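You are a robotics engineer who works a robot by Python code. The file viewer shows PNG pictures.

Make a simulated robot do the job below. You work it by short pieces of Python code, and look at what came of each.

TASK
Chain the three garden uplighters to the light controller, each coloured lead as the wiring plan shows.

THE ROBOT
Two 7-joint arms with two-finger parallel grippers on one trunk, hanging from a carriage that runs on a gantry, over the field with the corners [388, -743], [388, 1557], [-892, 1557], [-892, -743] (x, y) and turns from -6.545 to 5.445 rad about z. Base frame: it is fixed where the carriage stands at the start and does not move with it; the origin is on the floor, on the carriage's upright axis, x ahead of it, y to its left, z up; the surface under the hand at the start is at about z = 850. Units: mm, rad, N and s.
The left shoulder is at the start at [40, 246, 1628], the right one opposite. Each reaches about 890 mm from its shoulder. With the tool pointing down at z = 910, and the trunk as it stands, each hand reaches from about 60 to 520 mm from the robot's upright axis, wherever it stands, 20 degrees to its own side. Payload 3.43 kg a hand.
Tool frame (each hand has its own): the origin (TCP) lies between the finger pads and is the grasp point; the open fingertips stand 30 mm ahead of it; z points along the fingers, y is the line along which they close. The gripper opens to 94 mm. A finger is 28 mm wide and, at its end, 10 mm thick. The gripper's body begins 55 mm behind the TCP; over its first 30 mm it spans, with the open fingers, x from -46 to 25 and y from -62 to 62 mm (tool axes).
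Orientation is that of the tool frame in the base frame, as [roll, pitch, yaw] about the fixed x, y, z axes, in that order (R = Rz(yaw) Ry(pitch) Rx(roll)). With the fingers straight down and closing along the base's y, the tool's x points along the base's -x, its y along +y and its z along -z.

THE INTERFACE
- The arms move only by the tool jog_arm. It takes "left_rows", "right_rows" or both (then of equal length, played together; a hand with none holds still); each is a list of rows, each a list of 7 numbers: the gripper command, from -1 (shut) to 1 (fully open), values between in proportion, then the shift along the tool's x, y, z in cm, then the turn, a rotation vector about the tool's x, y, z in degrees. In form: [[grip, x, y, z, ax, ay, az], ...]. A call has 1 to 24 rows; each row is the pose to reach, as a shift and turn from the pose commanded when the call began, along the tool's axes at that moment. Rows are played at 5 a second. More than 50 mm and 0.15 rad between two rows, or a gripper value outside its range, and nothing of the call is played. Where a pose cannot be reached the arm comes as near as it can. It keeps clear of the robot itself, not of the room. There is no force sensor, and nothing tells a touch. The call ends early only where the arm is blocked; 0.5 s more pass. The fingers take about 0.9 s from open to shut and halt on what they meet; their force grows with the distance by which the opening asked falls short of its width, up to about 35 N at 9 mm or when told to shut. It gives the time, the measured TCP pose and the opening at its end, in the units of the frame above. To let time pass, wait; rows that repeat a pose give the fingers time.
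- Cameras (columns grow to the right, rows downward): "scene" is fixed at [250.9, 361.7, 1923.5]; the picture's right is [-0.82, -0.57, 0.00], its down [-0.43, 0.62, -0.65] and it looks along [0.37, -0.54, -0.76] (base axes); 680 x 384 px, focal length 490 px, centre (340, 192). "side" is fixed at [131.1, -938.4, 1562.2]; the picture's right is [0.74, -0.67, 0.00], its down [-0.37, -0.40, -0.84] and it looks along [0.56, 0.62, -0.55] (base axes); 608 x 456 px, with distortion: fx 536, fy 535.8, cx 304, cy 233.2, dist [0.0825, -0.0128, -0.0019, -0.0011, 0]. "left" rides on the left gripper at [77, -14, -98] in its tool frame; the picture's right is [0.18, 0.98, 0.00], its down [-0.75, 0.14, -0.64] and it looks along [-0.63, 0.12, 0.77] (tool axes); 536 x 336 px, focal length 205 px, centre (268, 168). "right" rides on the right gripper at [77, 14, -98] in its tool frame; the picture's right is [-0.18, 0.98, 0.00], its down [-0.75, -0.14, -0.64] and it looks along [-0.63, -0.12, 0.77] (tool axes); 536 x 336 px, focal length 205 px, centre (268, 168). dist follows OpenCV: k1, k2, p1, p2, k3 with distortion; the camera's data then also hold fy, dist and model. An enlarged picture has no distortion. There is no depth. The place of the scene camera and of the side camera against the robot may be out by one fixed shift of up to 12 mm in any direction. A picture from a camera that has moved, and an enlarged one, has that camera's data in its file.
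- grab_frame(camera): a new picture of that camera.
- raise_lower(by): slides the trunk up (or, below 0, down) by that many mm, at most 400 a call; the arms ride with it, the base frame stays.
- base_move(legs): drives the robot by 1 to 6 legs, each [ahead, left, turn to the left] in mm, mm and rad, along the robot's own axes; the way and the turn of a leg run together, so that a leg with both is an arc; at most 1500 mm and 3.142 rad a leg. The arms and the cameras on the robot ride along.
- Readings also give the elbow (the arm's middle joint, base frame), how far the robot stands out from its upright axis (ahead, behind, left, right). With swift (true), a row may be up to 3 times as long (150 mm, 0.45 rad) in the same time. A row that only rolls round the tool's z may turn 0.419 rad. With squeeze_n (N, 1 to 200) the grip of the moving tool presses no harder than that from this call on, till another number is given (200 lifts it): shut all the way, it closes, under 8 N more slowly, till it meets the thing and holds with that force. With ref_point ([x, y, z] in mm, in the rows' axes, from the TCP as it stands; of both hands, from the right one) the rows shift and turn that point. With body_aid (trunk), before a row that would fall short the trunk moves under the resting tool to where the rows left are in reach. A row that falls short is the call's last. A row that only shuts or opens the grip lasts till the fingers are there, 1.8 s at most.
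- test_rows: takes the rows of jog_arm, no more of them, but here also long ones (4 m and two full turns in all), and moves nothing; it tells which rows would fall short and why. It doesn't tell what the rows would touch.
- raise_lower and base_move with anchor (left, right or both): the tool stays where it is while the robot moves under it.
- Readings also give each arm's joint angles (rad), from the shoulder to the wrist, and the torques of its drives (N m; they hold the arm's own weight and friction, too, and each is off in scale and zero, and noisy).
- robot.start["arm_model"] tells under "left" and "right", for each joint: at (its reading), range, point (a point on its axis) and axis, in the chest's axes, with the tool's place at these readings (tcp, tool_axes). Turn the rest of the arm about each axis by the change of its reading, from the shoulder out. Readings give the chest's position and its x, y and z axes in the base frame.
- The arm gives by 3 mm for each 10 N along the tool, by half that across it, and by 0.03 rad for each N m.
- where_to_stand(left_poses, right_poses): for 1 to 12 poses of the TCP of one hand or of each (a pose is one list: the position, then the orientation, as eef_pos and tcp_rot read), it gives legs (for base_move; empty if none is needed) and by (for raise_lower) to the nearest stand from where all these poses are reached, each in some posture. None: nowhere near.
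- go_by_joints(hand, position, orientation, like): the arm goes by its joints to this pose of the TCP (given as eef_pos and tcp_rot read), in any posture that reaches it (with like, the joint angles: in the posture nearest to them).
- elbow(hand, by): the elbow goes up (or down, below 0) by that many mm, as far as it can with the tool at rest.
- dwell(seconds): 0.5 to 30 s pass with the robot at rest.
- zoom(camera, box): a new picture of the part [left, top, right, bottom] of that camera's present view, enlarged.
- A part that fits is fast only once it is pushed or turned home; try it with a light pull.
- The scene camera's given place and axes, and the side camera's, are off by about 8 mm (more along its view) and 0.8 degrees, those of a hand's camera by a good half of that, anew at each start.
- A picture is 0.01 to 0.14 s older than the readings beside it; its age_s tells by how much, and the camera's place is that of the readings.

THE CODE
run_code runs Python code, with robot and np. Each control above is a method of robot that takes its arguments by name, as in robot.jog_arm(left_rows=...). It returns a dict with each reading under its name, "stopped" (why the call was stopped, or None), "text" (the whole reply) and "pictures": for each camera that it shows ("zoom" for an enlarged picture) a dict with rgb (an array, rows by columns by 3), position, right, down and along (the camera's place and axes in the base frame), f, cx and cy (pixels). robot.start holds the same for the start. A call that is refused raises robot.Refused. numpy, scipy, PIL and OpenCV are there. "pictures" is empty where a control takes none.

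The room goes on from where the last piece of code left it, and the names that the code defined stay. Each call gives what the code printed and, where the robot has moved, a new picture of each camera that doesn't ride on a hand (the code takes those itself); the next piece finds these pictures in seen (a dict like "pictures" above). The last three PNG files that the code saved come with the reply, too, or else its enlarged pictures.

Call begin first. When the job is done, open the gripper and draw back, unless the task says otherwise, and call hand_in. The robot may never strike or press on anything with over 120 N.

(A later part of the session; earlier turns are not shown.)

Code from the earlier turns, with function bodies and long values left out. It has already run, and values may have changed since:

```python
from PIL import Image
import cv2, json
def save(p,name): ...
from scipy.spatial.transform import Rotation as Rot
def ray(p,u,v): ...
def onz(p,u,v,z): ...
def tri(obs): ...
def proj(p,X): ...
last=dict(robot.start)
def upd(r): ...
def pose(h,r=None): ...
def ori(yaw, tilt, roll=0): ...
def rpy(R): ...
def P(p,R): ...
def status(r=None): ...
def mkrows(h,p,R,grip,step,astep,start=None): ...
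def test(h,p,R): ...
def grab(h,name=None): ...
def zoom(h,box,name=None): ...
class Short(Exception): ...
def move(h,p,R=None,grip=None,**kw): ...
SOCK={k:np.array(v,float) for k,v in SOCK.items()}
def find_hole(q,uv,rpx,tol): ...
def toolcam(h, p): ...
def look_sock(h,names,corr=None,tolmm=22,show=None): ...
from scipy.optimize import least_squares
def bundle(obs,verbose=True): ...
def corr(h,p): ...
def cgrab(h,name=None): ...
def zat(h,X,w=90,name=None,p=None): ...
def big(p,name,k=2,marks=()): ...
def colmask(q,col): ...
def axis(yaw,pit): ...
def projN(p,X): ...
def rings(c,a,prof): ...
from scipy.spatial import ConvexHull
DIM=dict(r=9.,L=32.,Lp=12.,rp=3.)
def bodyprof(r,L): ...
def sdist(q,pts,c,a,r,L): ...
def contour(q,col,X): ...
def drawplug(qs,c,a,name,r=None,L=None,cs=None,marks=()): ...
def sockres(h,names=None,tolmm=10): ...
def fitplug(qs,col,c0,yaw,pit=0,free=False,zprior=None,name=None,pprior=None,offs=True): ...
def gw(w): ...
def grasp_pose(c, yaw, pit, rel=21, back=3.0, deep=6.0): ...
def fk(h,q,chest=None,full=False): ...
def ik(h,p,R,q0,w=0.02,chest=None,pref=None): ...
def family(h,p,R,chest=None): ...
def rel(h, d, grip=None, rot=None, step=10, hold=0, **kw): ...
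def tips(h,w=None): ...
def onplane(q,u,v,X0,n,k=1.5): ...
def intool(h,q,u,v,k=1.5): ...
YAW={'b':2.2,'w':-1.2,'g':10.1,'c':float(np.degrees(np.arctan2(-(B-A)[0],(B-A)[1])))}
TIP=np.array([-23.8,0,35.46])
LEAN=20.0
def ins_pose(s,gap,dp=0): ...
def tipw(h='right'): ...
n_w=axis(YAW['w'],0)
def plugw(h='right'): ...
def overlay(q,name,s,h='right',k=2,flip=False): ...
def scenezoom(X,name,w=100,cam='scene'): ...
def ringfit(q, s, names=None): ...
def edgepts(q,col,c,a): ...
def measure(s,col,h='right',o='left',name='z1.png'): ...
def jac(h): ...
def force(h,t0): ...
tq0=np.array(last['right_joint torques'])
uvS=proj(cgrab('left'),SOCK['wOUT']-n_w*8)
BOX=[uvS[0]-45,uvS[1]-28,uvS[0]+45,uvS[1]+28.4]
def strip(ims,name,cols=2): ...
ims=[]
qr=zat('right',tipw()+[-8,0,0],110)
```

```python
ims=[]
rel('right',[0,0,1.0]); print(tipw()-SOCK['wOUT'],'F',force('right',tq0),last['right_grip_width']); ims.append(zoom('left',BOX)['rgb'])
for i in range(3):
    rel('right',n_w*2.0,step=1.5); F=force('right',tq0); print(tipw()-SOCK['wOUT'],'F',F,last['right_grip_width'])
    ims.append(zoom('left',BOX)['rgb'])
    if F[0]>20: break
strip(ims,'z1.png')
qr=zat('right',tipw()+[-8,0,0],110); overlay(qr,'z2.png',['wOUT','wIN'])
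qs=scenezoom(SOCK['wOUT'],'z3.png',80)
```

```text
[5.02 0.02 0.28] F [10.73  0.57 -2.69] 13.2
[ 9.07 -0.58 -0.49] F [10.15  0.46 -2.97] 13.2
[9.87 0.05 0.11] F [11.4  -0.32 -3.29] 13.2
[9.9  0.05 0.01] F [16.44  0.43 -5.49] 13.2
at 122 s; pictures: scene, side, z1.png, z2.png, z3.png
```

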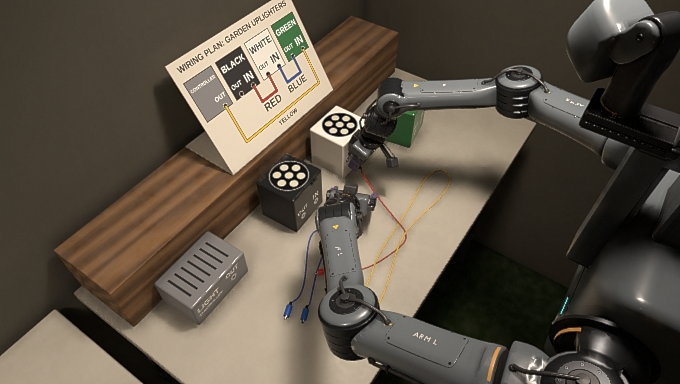

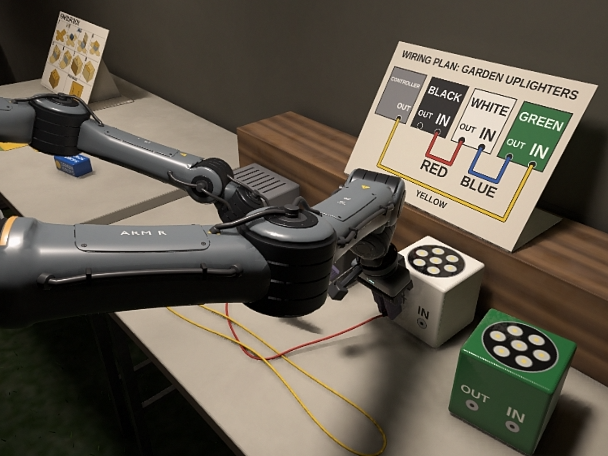

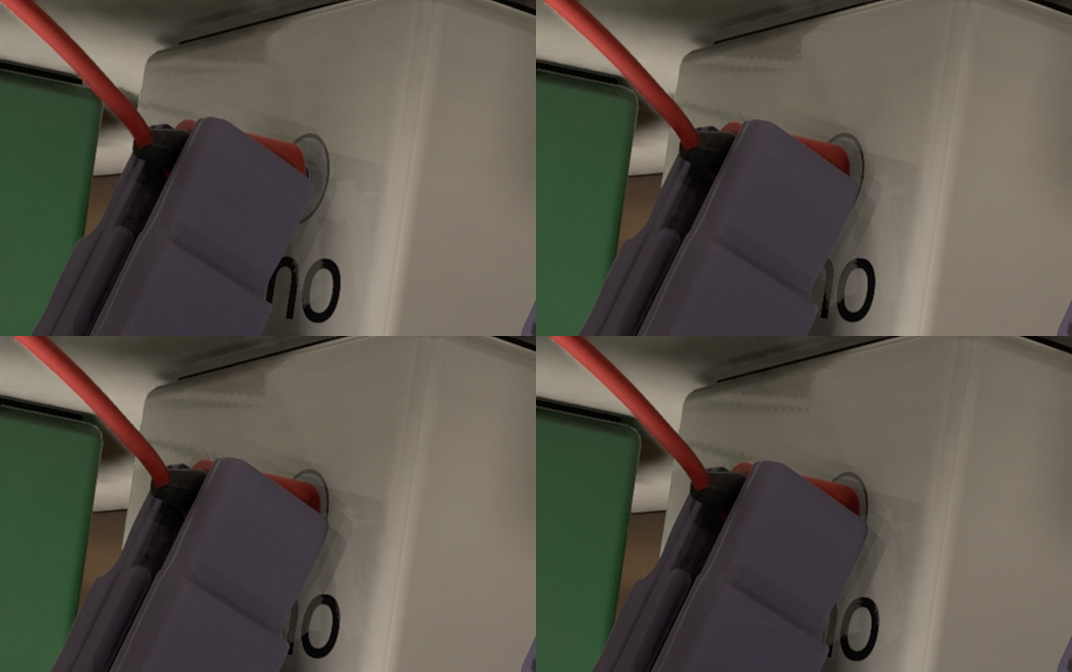

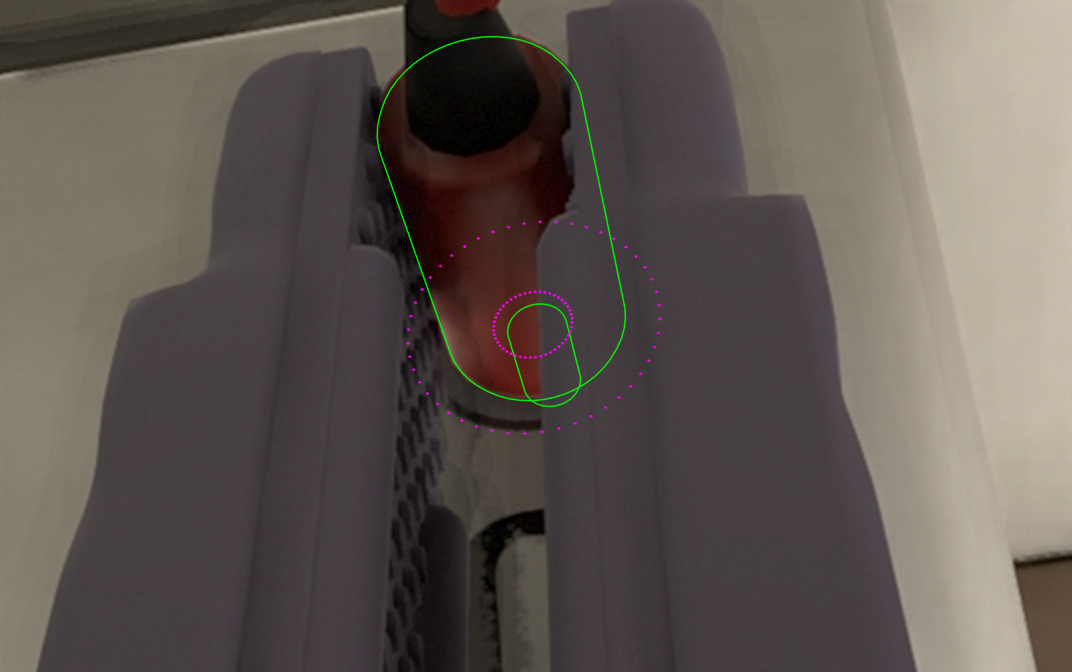

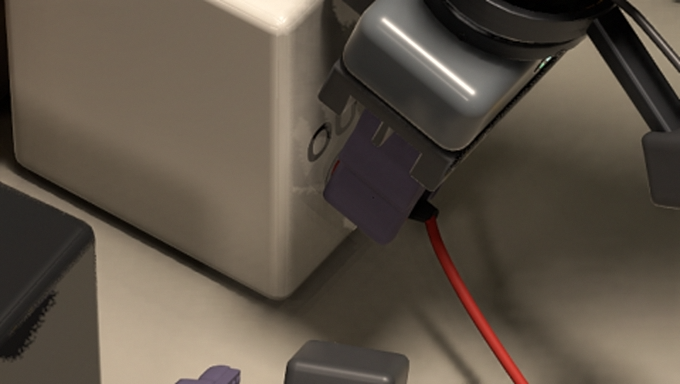

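```python
ims=[]
BOX2=[uvS[0]-22,uvS[1]-22,uvS[0]+38,uvS[1]+15.6]
def st(): 
    F=force('right',tq0); print(tipw()-SOCK['wOUT'],'F',F,last['right_grip_width']); ims.append(zoom('left',BOX2)['rgb']); return F
st()
rel('right',n_w*1.5+[0,0,0.7]); F=st()
rel('right',-n_w*5,step=2); F=st()
rel('right',-n_w*2.5+[0,0,-0.8],step=2); F=st()
strip(ims,'z1.png')
```

```text
[9.9  0.05 0.01] F [16.44  0.43 -5.49] 13.2
[ 9.97  0.06 -0.06] F [18.24  0.5  -4.67] 13.2
[ 9.92  0.09 -0.06] F [ 8.12  0.3  -0.32] 13.2
[9.87 0.08 0.09] F [0.47 0.57 1.9 ] 13.2
at 124 s; pictures: scene, side, z1.png
```

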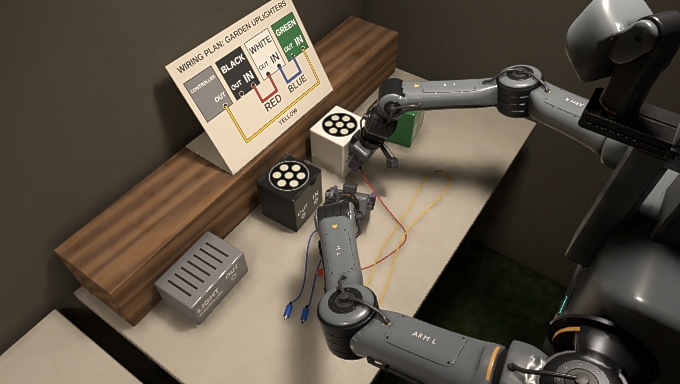

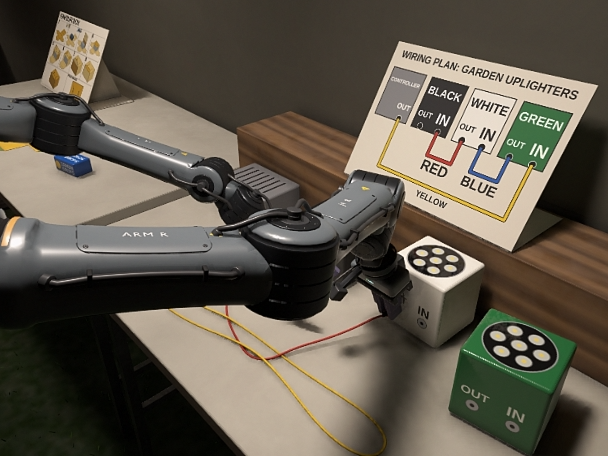

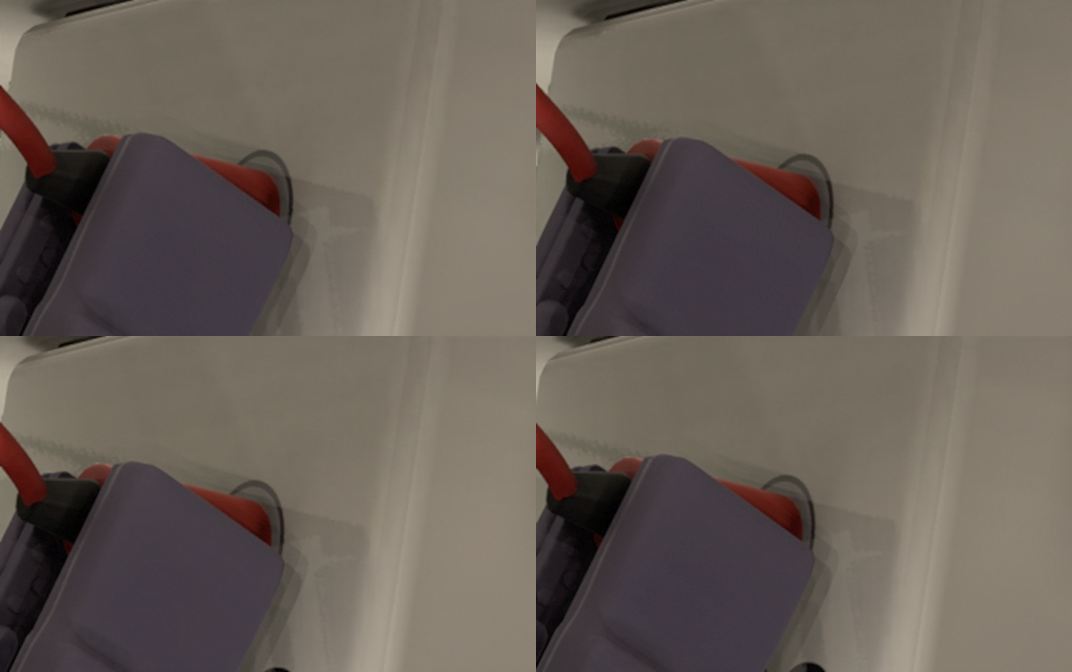

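```python
ims=[]
rel('right',-n_w*1.8+[0,0,-1.0],step=2); F=st()
rel('right',n_w*3.5+[0,0,0.3],step=2); F=st()
rel('right',-n_w*1.0,step=2)
rel('right',[0,0,0],grip=gw(30),hold=2); print(last['right_grip_width']); ims.append(zoom('left',BOX2)['rgb'])
Rr=pose('right')[1]
rel('right',-Rr[:,2]*25-n_w*6,step=6); rel('right',[-30,0,35],step=15); ims.append(zoom('left',BOX2)['rgb'])
strip(ims,'z1.png')
ql=zat('left',SOCK['wOUT']+[-15,0,0],70); big(ql,'z2.png',1.5)
```

```text
[9.9  0.15 0.16] F [-1.7   0.79  0.96] 13.2
[9.87 0.01 0.09] F [ 3.21  0.13 -1.48] 13.2
30.2
at 130 s; pictures: scene, side, z1.png, z2.png
```

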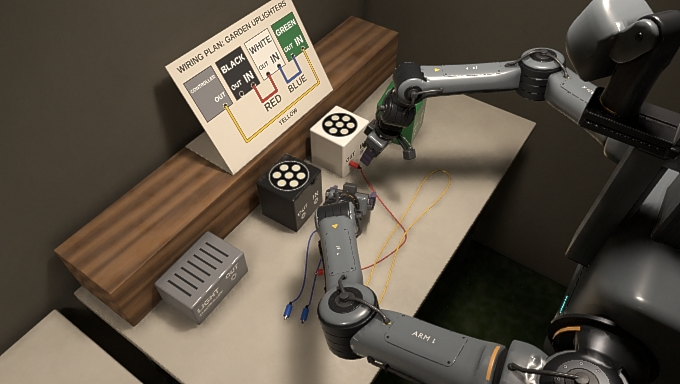

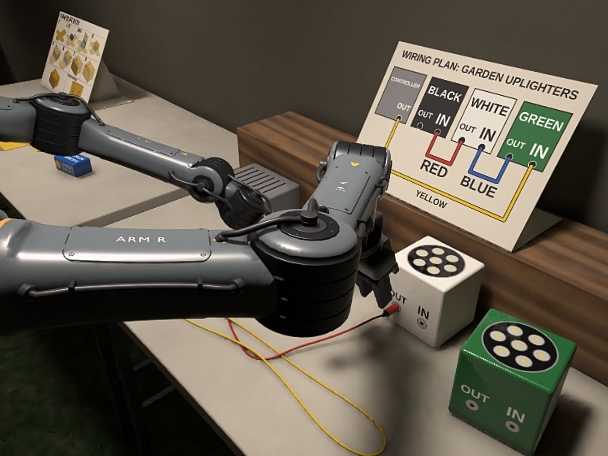

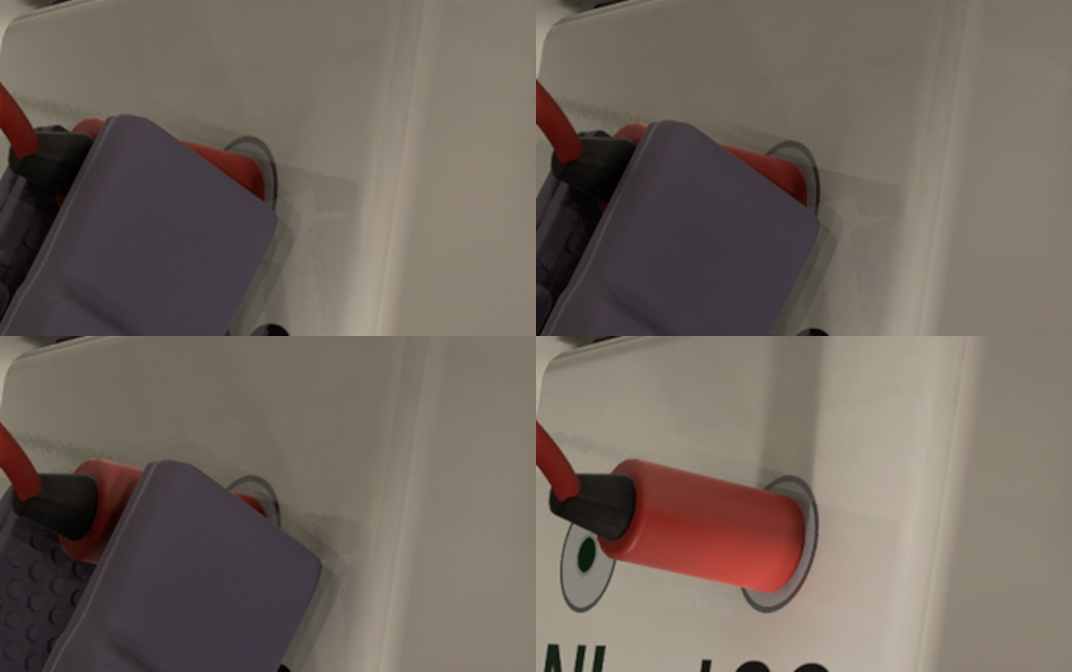

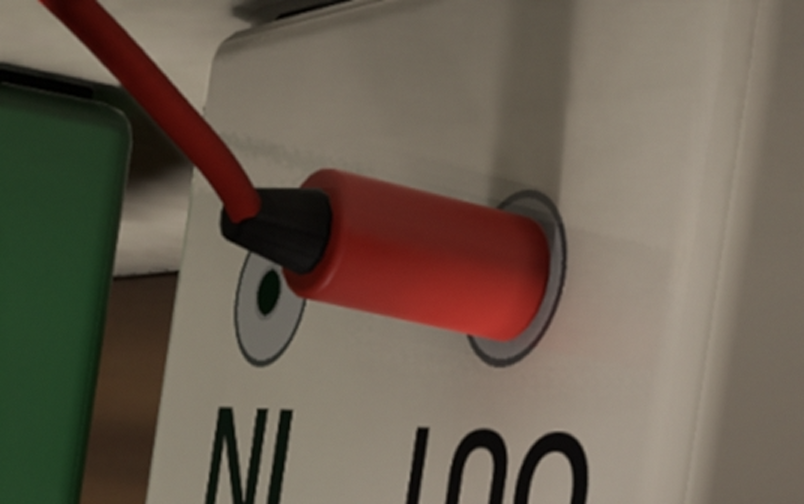

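```python
move('left',[610,-170,985],ori(-50,48)); move('left',[545,-50,945],ori(-37,45))
move('right',[660,-330,980],ori(35,20)); move('right',[650,-160,945],ori(53,12)); status()
pr=cgrab('right','z1.png')
c0=[645,-150,858]
qr=zat('right',c0,130); ql=zat('left',c0,110)
x=fitplug([qr,ql],'red',c0,53,0,name='z2.png'); print(x)
```

```text
move err left [-2.7 -0.9  0.1] 0.12494969412792849 
move err left [-0.9 -1.8  0.5] 0.3707599385631704 
left [545.8 -47.9 944.6] w 94.0 q [ 1.19  1.06 -1.75  2.14 -0.33 -0.55  1.5 ] elb [ 290.7  326.5 1224.1]
right [ 650.5 -160.3  944.3] w 30.2 q [ 1.45  0.05 -1.7   1.09 -1.19 -0.07  1.67] elb [ 456.1 -433.7 1258.1]
base [76.7, -202.3, 0.006] chest [76.6, -201.1, 1300.5] t 136.5 stopped None
[ 649.88 -142.84  859.77   54.82    0.32    7.5    28.      1.24   -0.76
   -0.5     0.98]
at 136 s; pictures: scene, side, z1.png, z2.png
```

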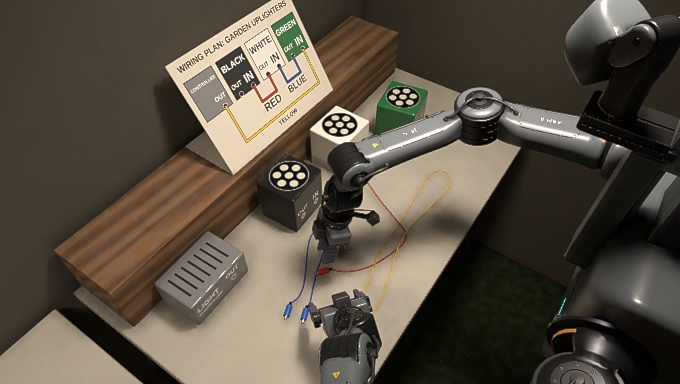

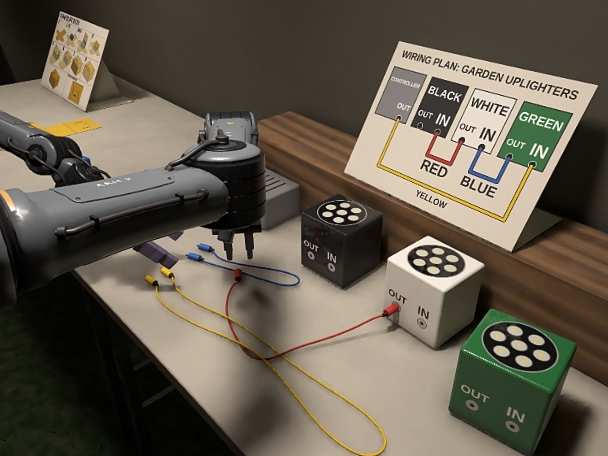

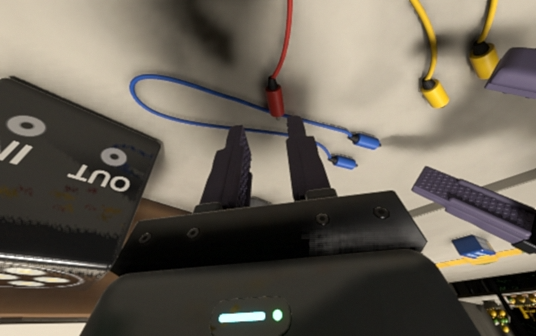

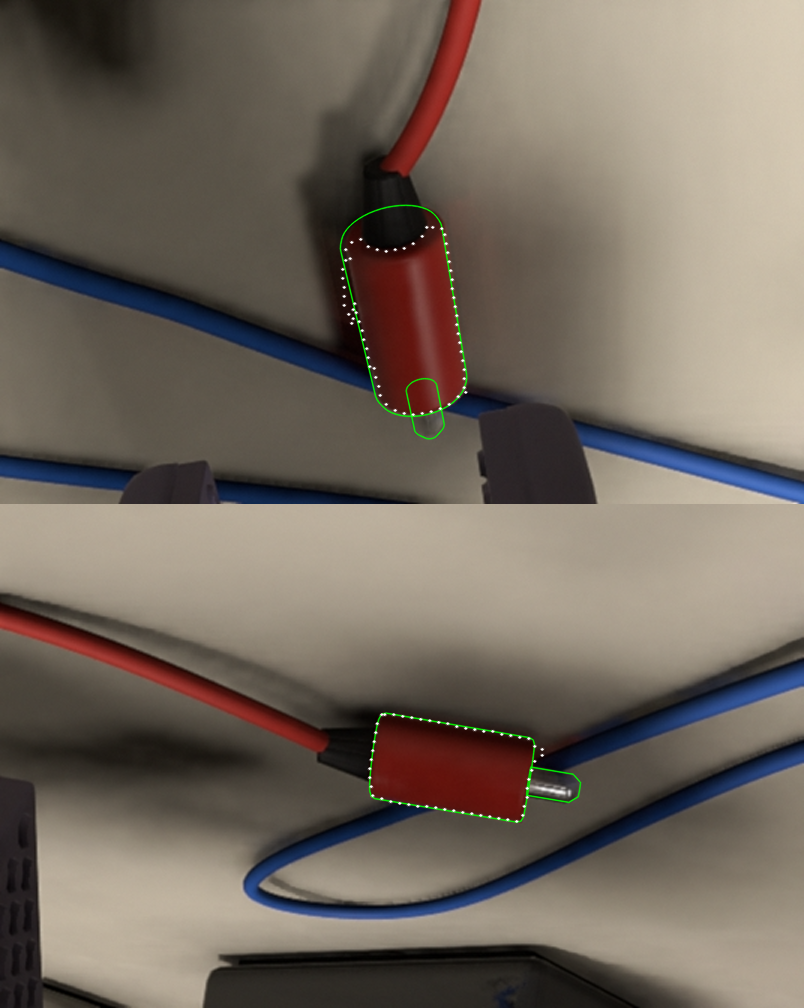

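```python
def descend(h,pg,Rg,w=30):
    move(h,pg+[0,0,30],Rg,grip=gw(w),step=20); rel(h,pg+[0,0,10]-pose(h)[0],step=7)
    t0=np.array(last[h+'_joint torques'])
    rel(h,pg-pose(h)[0],step=4); print('err',pose(h)[0]-pg,'F',force(h,t0),'lowest',np.array(tips(h))[:,2].min())
pg,Rg=grasp_pose([650.5,-143.2,858.5],54.3,0,rel=20.5,deep=6.0); print(pg)
descend('right',pg,Rg)
qr=zat('right',[650.5,-143.2,858.5],110); big(qr,'z1.png',1.5)
ql=zat('left',[650.5,-143.2,865],90); big(ql,'z2.png',1.5,marks=tips('right'))
```

```text
[ 643.14 -153.45  885.5 ]
err [-0.54  0.95 -1.4 ] F [-0.95 -1.23  1.05] lowest 851.0126599105855
at 139 s; pictures: scene, side, z1.png, z2.png
```

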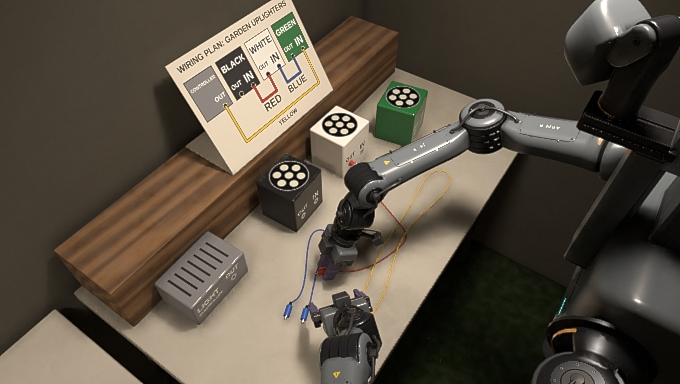

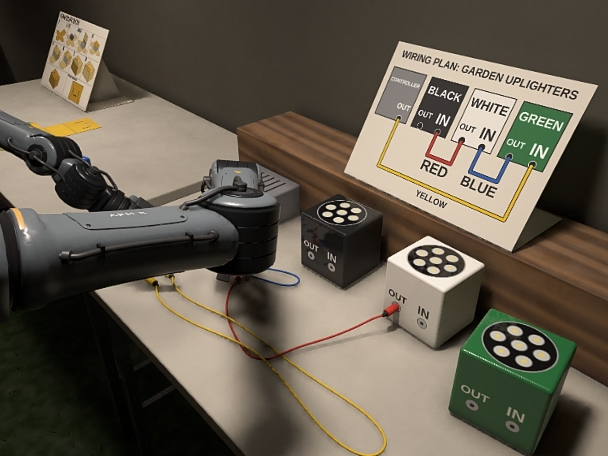

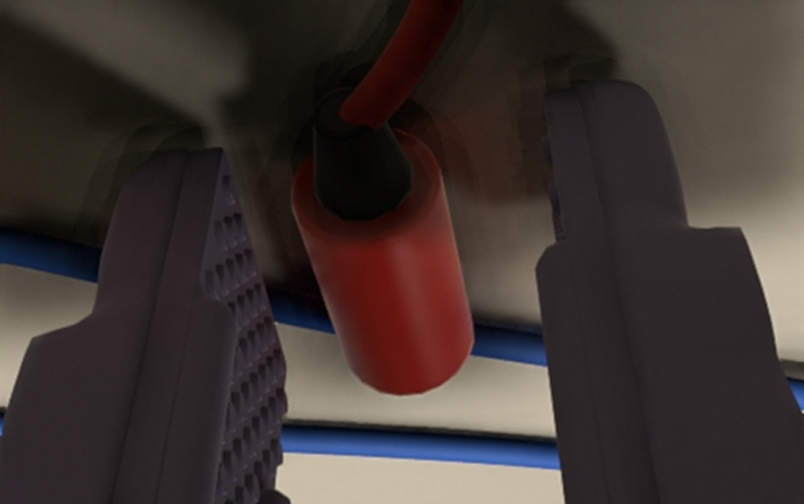

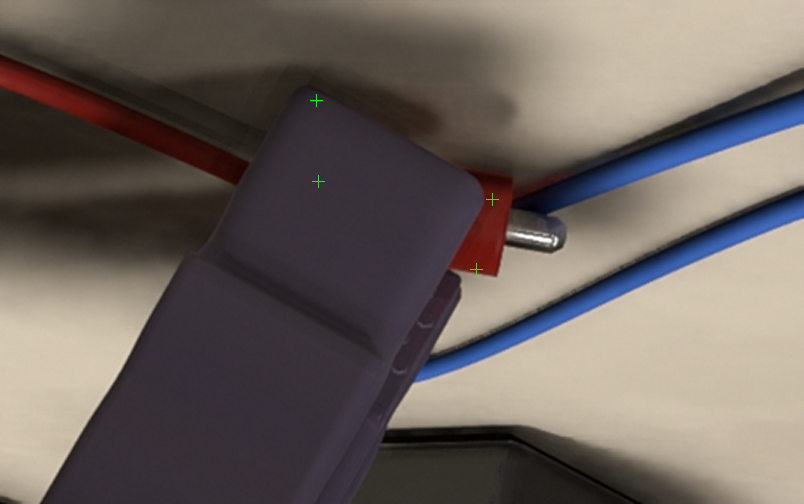

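```python
rel('right',[0,0,0],grip=-1,hold=2); print(last['right_grip_width'])
rel('right',[0,0,32],step=8); print(last['right_grip_width'])
def inhand(col,h='right',o='left',name='z1.png',tip0=(-24.5,0,35.5),lean0=20.5):
    global TIP,LEAN
    TIP=np.array(tip0,float);LEAN=lean0
    p,R=pose(h); c,a=plugw(h); q=zat(o,c+a*3,70); pts=edgepts(q,col,c,a)
    def ca(x):
        aa=R@np.array([-np.cos(np.radians(x[2])),0,np.sin(np.radians(x[2]))]); t=p+R@np.array([x[0],0,x[1]])
        return t-aa*(DIM['Lp']+DIM['L']/2),aa
    def res(x,fs):
        c,a=ca(x); t=(sdist(q,pts,c,a,DIM['r'],DIM['L'])+0.5)*((c-q['position'])@q['along'])/q['f']
        return np.concatenate([np.where(t<0,-fs*np.sqrt(np.log1p((t/fs)**2))*.6,2*fs*np.sqrt(2*(np.sqrt(1+(t/fs/2)**2)-1))),[(x[2]-lean0)*.1]])
    x=np.array([TIP[0],TIP[2],LEAN])
    for fs in(1,.5,.25,.12):
        x=least_squares(res,x,args=(fs,)).x; pts=edgepts(q,col,*ca(x))
    TIP=np.array([x[0],0,x[1]]);LEAN=float(x[2]); print('TIP',TIP,'LEAN',LEAN)
    drawplug([q],*ca(x),name,marks=tips(h)); return q
ql=inhand('red')
qr=zat('right',tipw()-plugw()[1]*15,110); overlay(qr,'z2.png',[],k=1.5)
```

```text
13.6
13.6
TIP [-25.88   0.    37.61] LEAN 21.042461725974082
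at 142 s; pictures: scene, side, z1.png, z2.png
```

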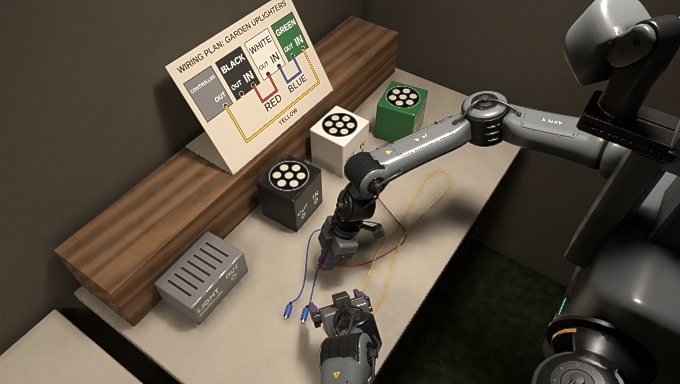

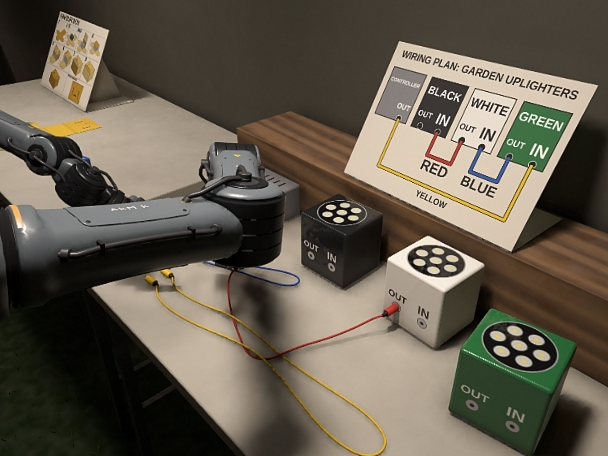

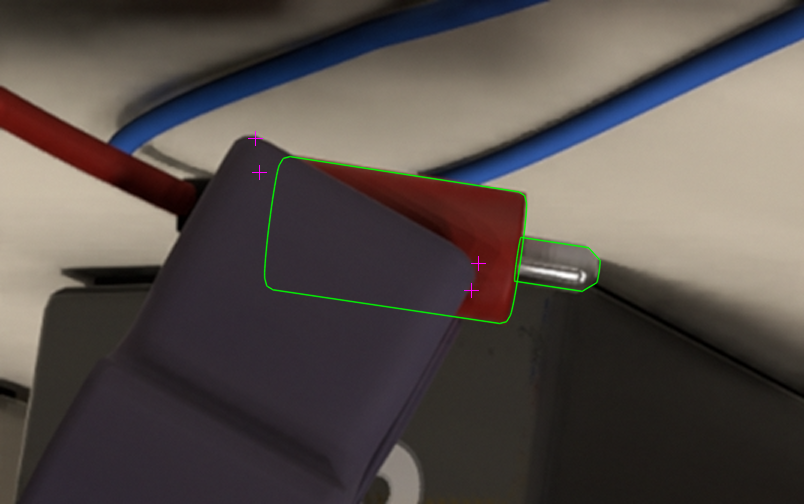

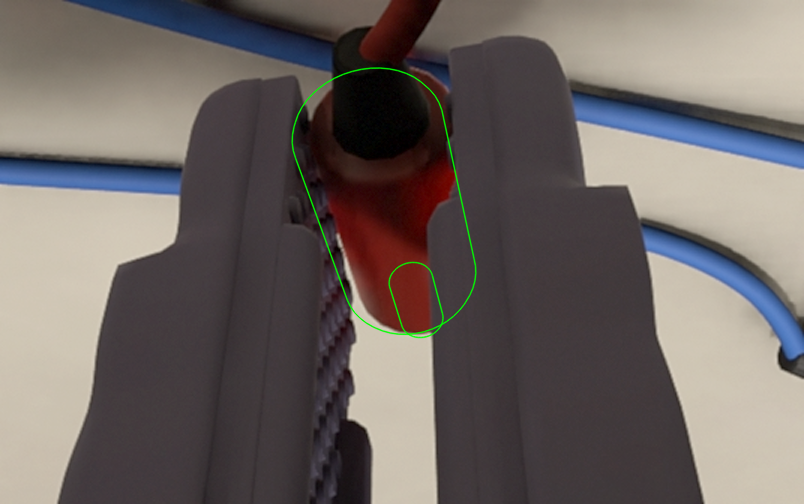

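```python
p0=robot.start
for h in('right','left'):
    g=robot.grab_frame(camera=h); pp=g['pictures'][h]; p,R=pose(h); pos,Rc=toolcam(h,pp)
    np.set_printoptions(precision=4)
    print(h,R.T@(pos-p),R.T@Rc, list(g.keys()))
np.set_printoptions(precision=2)
print(R.T@Rc)
```

```text
right [ 76.0923  15.0689 -99.1004] [[-0.1819 -0.7542 -0.6309]
 [ 0.9833 -0.1403 -0.1157]
 [-0.0012 -0.6414  0.7671]] ['stopped', 'text', 'taken', 'pictures']
left [  77.8414  -16.2058 -100.1886] [[ 0.1841 -0.7539 -0.6306]
 [ 0.9829  0.1407  0.1186]
 [-0.0008 -0.6417  0.7669]] ['stopped', 'text', 'taken', 'pictures']
[[ 0.18 -0.75 -0.63]
 [ 0.98  0.14  0.12]
 [-0.   -0.64  0.77]]
at 142 s; pictures: none, as the robot has not moved
```

```python
def mount(h):
    s=1 if h=='right' else -1
    al=np.array([-0.631,-0.117*s,0.767]);al/=np.linalg.norm(al); rt=np.array([-0.183*s,0.983,0]);rt-=al*(rt@al);rt/=np.linalg.norm(rt)
    return np.array([77,14.3*s,-98.]),np.array([rt,np.cross(al,rt),al]).T
def tie(h,p):
    pt,R=pose(h); m,M=mount(h); q=dict(p); q['position']=pt+R@m; C=R@M; q['right'],q['down'],q['along']=C[:,0],C[:,1],C[:,2]; return q
def picpose(h):
    pos,Rc=toolcam(h,grab(h)); m,M=mount(h); R=Rc@M.T; return pos-R@m,R
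def zown(h,X,w=100):
    p=corr(h,tie(h,grab(h))); uv=proj(p,X); hh=w*336/536
    l=np.clip(uv[0]-w/2,0,536-w);t=np.clip(uv[1]-hh/2,0,336-hh)
    return corr(h,tie(h,zoom(h,[l,t,l+w,t+hh])))
qr=zown('right',tipw()-plugw()[1]*15,100); overlay(qr,'z3.png',[],k=1.5)
S_='bIN'; n_=axis(YAW['b'],0)
p_,R_=ins_pose(S_,25);print(p_)
move('right',[670,-230,945],ori(30,21),step=15)
move('right',p_,R_,step=15)
move('left',[600,-70,975],ori(-55,48)); move('left',[700,-150,935],ori(-72,52)); status()
print(sockres('left',['bOUT','bIN']))
print(tipw()-SOCK[S_], picpose('right')[0]-pose('right')[0])
qr=zown('right',tipw()+n_*2,110); overlay(qr,'z1.png',['bOUT','bIN'])
ql=zat('left',SOCK[S_]-n_*22,80); overlay(ql,'z2.png',S_)
```

```text
[ 721.06 -295.81  921.03]
move err left [ 1.2  3.3 -0.6] 0.1996745682210839 
left [ 699.9 -149.   936.1] w 94.0 q [ 1.28  0.55 -1.72  1.28 -0.43  0.31  1.1 ] elb [ 408.2  195.6 1211.2]
right [ 720.5 -294.6  920.6] w 13.5 q [ 1.33  0.29 -1.58  1.13 -1.13 -0.43  2.29] elb [ 441.9 -509.5 1224.3]
base [76.7, -202.3, 0.006] chest [77.7, -201.1, 1302.0] t 148.4 stopped None
{'bOUT': array([-0.54, -0.55,  0.99]), 'bIN': array([-0.71, -0.52,  0.99])}
[-25.52   0.02  -0.4 ] [-0.32 -0.46  0.37]
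at 148 s; pictures: scene, side, z3.png, z1.png, z2.png
```

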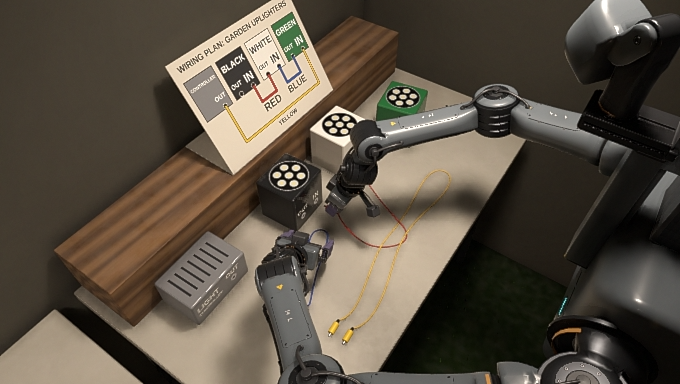

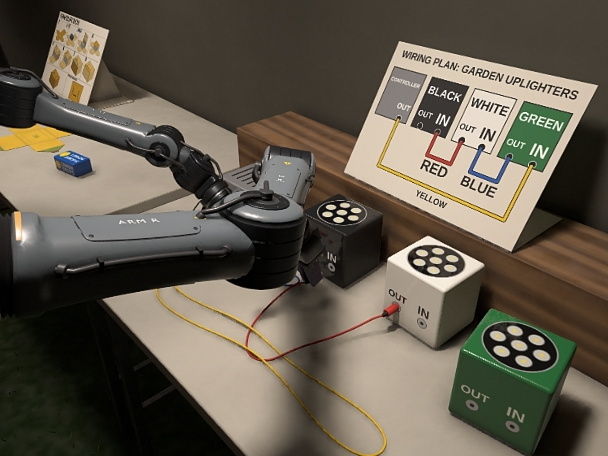

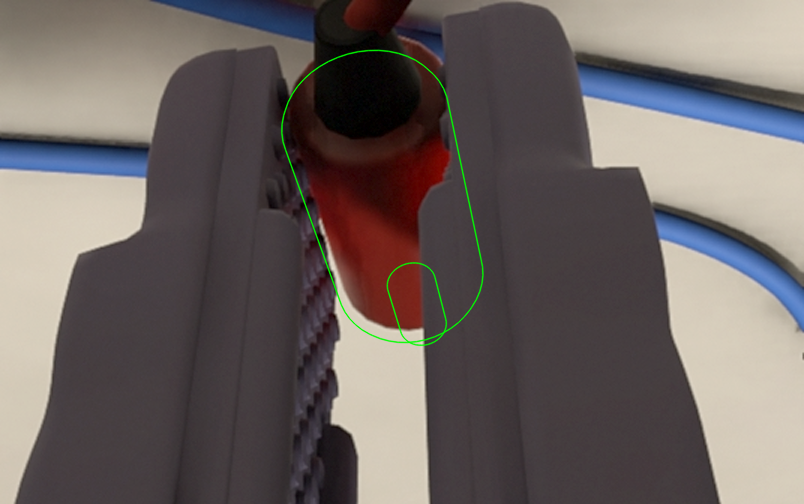

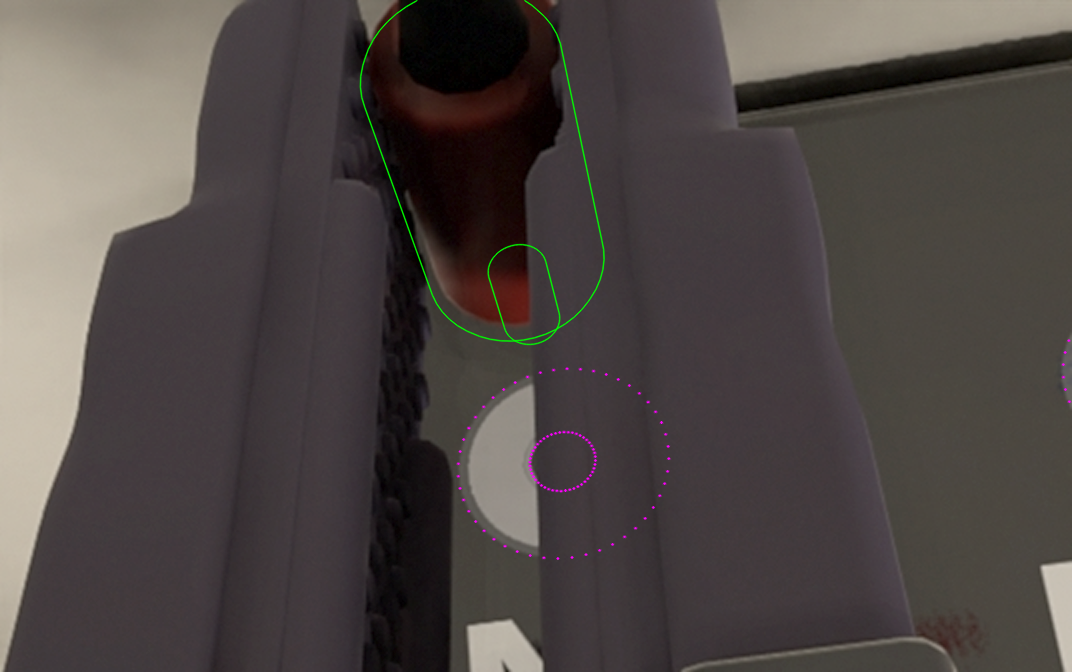

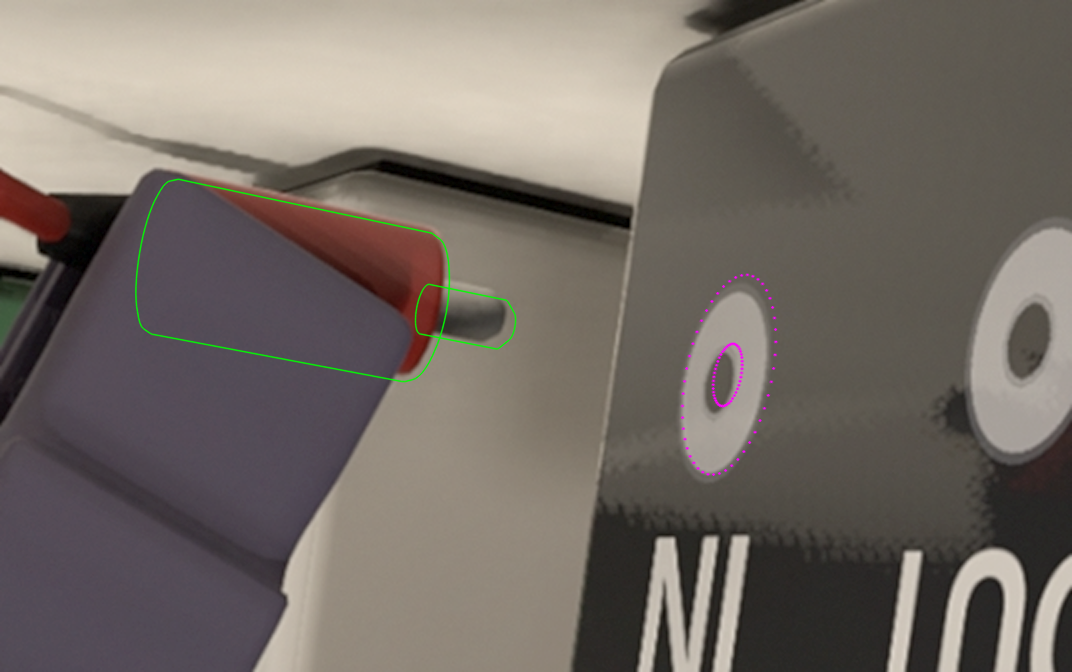

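```python
TIP=TIP+pose('right')[1].T@np.array([0,0,-1.2])
def measure(s,col,h='right',o='left',dy=0.):
    c,a=plugw(h); n=axis(YAW[s[0]],0); lat=np.cross([0,0,1.],n); up=np.array([0,0,1.])
    q=zat(o,SOCK[s]-n*14,70); d=(SOCK[s]-q['position'])@q['along']; sc=q['f']/d
    f=find_hole(q,proj(q,SOCK[s]),3.0*sc,4*sc)
    if f is not None:
        sh=(np.array(f[:2])-proj(q,SOCK[s]))/sc; q=dict(q); q['position']=q['position']-sh[0]*q['right']-sh[1]*q['down']
    else:
        q,sh,_=ringfit(q,s); print('ringfit used')
    pts=edgepts(q,col,c,a)
    def res(x,fs):
        t=(sdist(q,pts,c+n*x[0]+up*x[1]+lat*dy,a,DIM['r'],DIM['L'])+0.5)/sc
        return np.concatenate([np.where(t<0,-fs*np.sqrt(np.log1p((t/fs)**2))*.6,2*fs*np.sqrt(2*(np.sqrt(1+(t/fs/2)**2)-1))),x*.1])
    x=np.zeros(2)
    for fs in(.6,.25,.12): x=least_squares(res,x,args=(fs,)).x
    off=n*x[0]+up*x[1]+lat*dy
    q1=zown(h,tipw(h)-n*4,90); ims=[]
    for qq,cc,ss in ((q1,c,SOCK[s]-off),(q,c+off,SOCK[s])):
        k=1.6; im=cv2.resize(np.asarray(qq['rgb']).astype(np.uint8),None,fx=k,fy=k,interpolation=cv2.INTER_CUBIC); im=(255*(im/255.)**0.7).astype(np.uint8)
        f=lambda U:np.round(((U+.5)*k-.5)*16).astype(np.int32); L=DIM['L']
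        for prof in (bodyprof(DIM['r'],L),[(L/2,DIM['rp']),(L/2+DIM['Lp']-1,DIM['rp']),(L/2+DIM['Lp'],DIM['rp']-1)]):
            U=projN(qq,rings(cc,a,prof)); cv2.polylines(im,[f(U[ConvexHull(U).vertices])],True,(0,255,0),1,cv2.LINE_AA,4)
        for rr in (3.3,10.05):
            for u in f(projN(qq,rings(ss,n,[(0,rr)]))): cv2.circle(im,(int(u[0]),int(u[1])),10,(255,0,255),-1,cv2.LINE_AA,4)
        ims.append(im)
    Image.fromarray(np.concatenate(ims,0)).save('z1.png')
    B=np.array([n,lat,up]); e0=tipw(h)-SOCK[s]
    print('reading',B@e0,'pic y',lat@(e0+picpose(h)[0]-pose(h)[0]),'vision (in,left,up)',B@(e0+off),'own px/mm',round(1.6*q1['f']/((SOCK[s]-q1['position'])@q1['along']),1))
    return B@(e0+off),B
rel('right',SOCK[S_]-n_*6-tipw(),step=5)
e,B=measure(S_,'red')
```

```text
reading [-5.77  0.14 -0.48] pic y 0.4236178706781184 vision (in,left,up) [-4.74  0.14 -0.18] own px/mm 10.7
at 150 s; pictures: scene, side, z1.png
```

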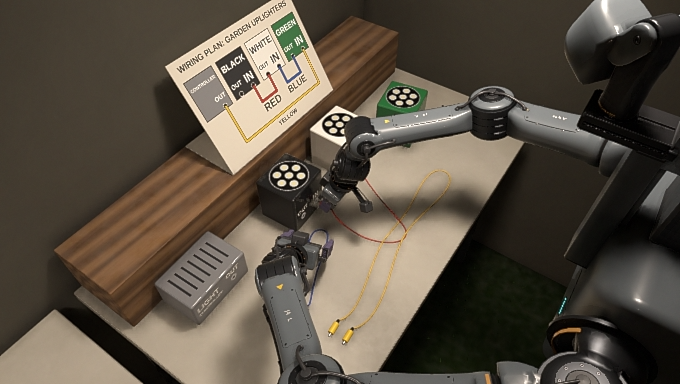

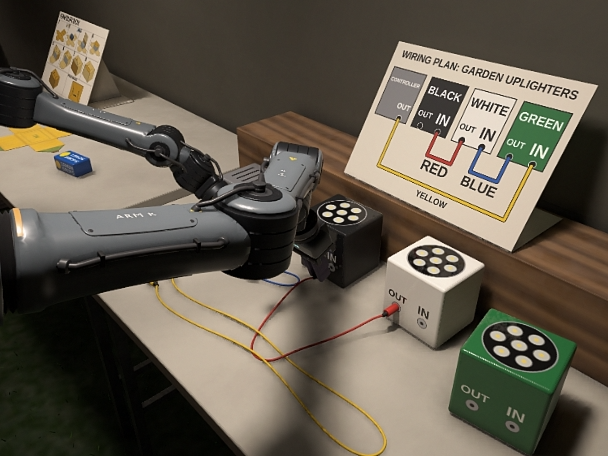

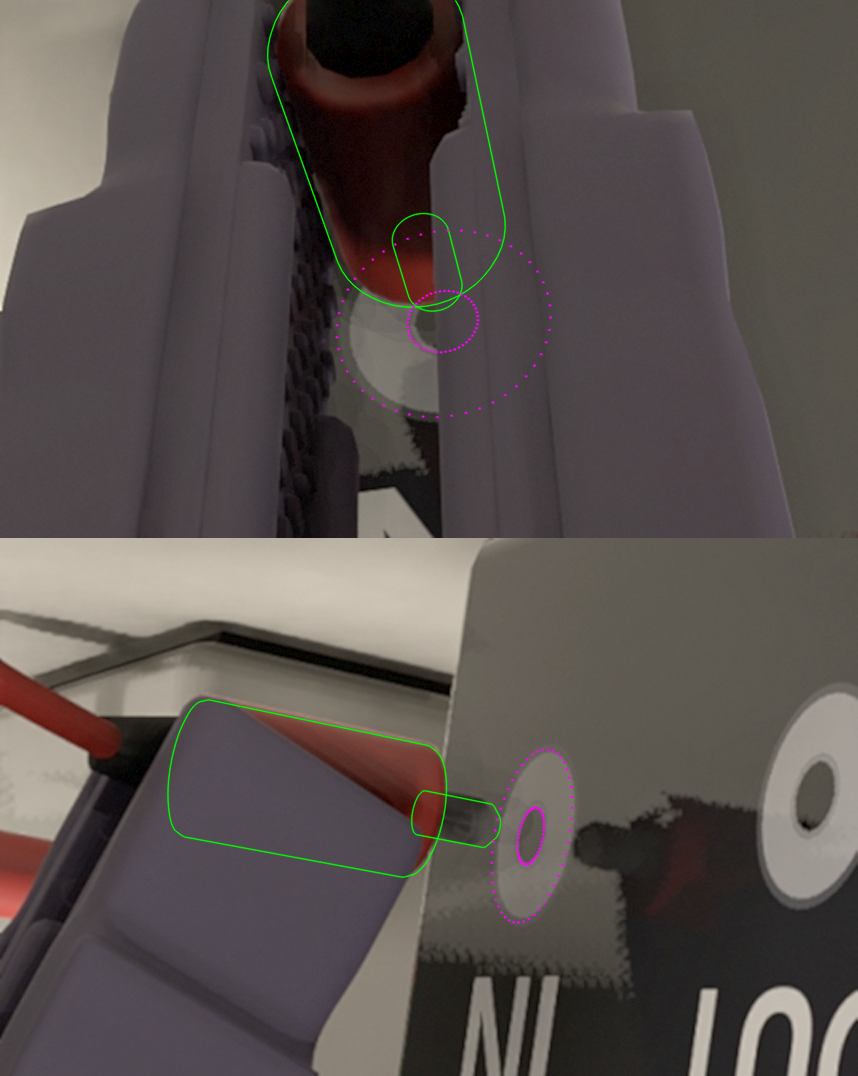

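```python
def setbox(s,o='left',w=70):
    global BOX
    uv=proj(cgrab(o),SOCK[s]-axis(YAW[s[0]],0)*8); hh=w*336/536; BOX=[uv[0]-w/2,uv[1]-hh/2,uv[0]+w/2,uv[1]+hh/2]
def state(s,h='right',o='left'):
    n=axis(YAW[s[0]],0);B=np.array([n,np.cross([0,0,1.],n),[0,0,1]])
    F=B@force(h,tq0); e=B@(tipw(h)-SOCK[s]); print('tip',e,'F',F,'w',last[h+'_grip_width']); ims.append(zoom(o,BOX)['rgb']); return e,F
def push(s,h='right',o='left',nmax=12,Fmax=17.5,stepmm=2.5,dmax=13):
    n=axis(YAW[s[0]],0); F=np.zeros(3); tot=0
    for i in range(nmax):
        dz=float(np.clip(-(F[2]+0.15*F[0])*0.3,-0.7,0.9)) if F[0]>5 else 0
        rel(h,n*stepmm+[0,0,dz],step=1.5); e,F=state(s,h,o)
        if F[0]>Fmax or e[0]>dmax: break
        if F[0]>9 and e[0]<1.5: print('not entering'); break
    return e,F
setbox(S_); ims=[]
rel('right',n_*2.5+[0,0,0.4]); tq0=np.array(last['right_joint torques']); state(S_)
e,F=push(S_)
strip(ims[:1]+ims[2:3]+ims[-4:],'z1.png')
qr=zown('right',tipw()-n_*8,100); overlay(qr,'z2.png',S_,k=1.5)
```

```text
tip [-3.45  0.55  0.42] F [0. 0. 0.] w 13.5
tip [-0.11  0.33  1.9 ] F [0.09 0.39 0.08] w 13.5
tip [0.61 0.05 0.44] F [-0.36 -0.56  1.14] w 13.6
tip [2.03 0.6  0.69] F [2.81 0.55 1.55] w 13.6
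tip [ 2.1  -0.    0.39] F [ 4.93  1.2  -1.24] w 13.6
tip [4.55 0.06 0.21] F [ 7.74  1.16 -2.27] w 13.6
tip [4.73 0.86 1.34] F [10.89  0.54 -3.27] w 13.6
tip [9.42 0.22 0.12] F [ 9.54  1.77 -0.58] w 13.6
tip [ 9.53 -0.07 -0.09] F [14.83  1.43 -2.49] w 13.6
tip [ 9.47 -0.63 -0.27] F [19.16  2.13 -3.45] w 13.6
at 156 s; pictures: scene, side, z1.png, z2.png
```

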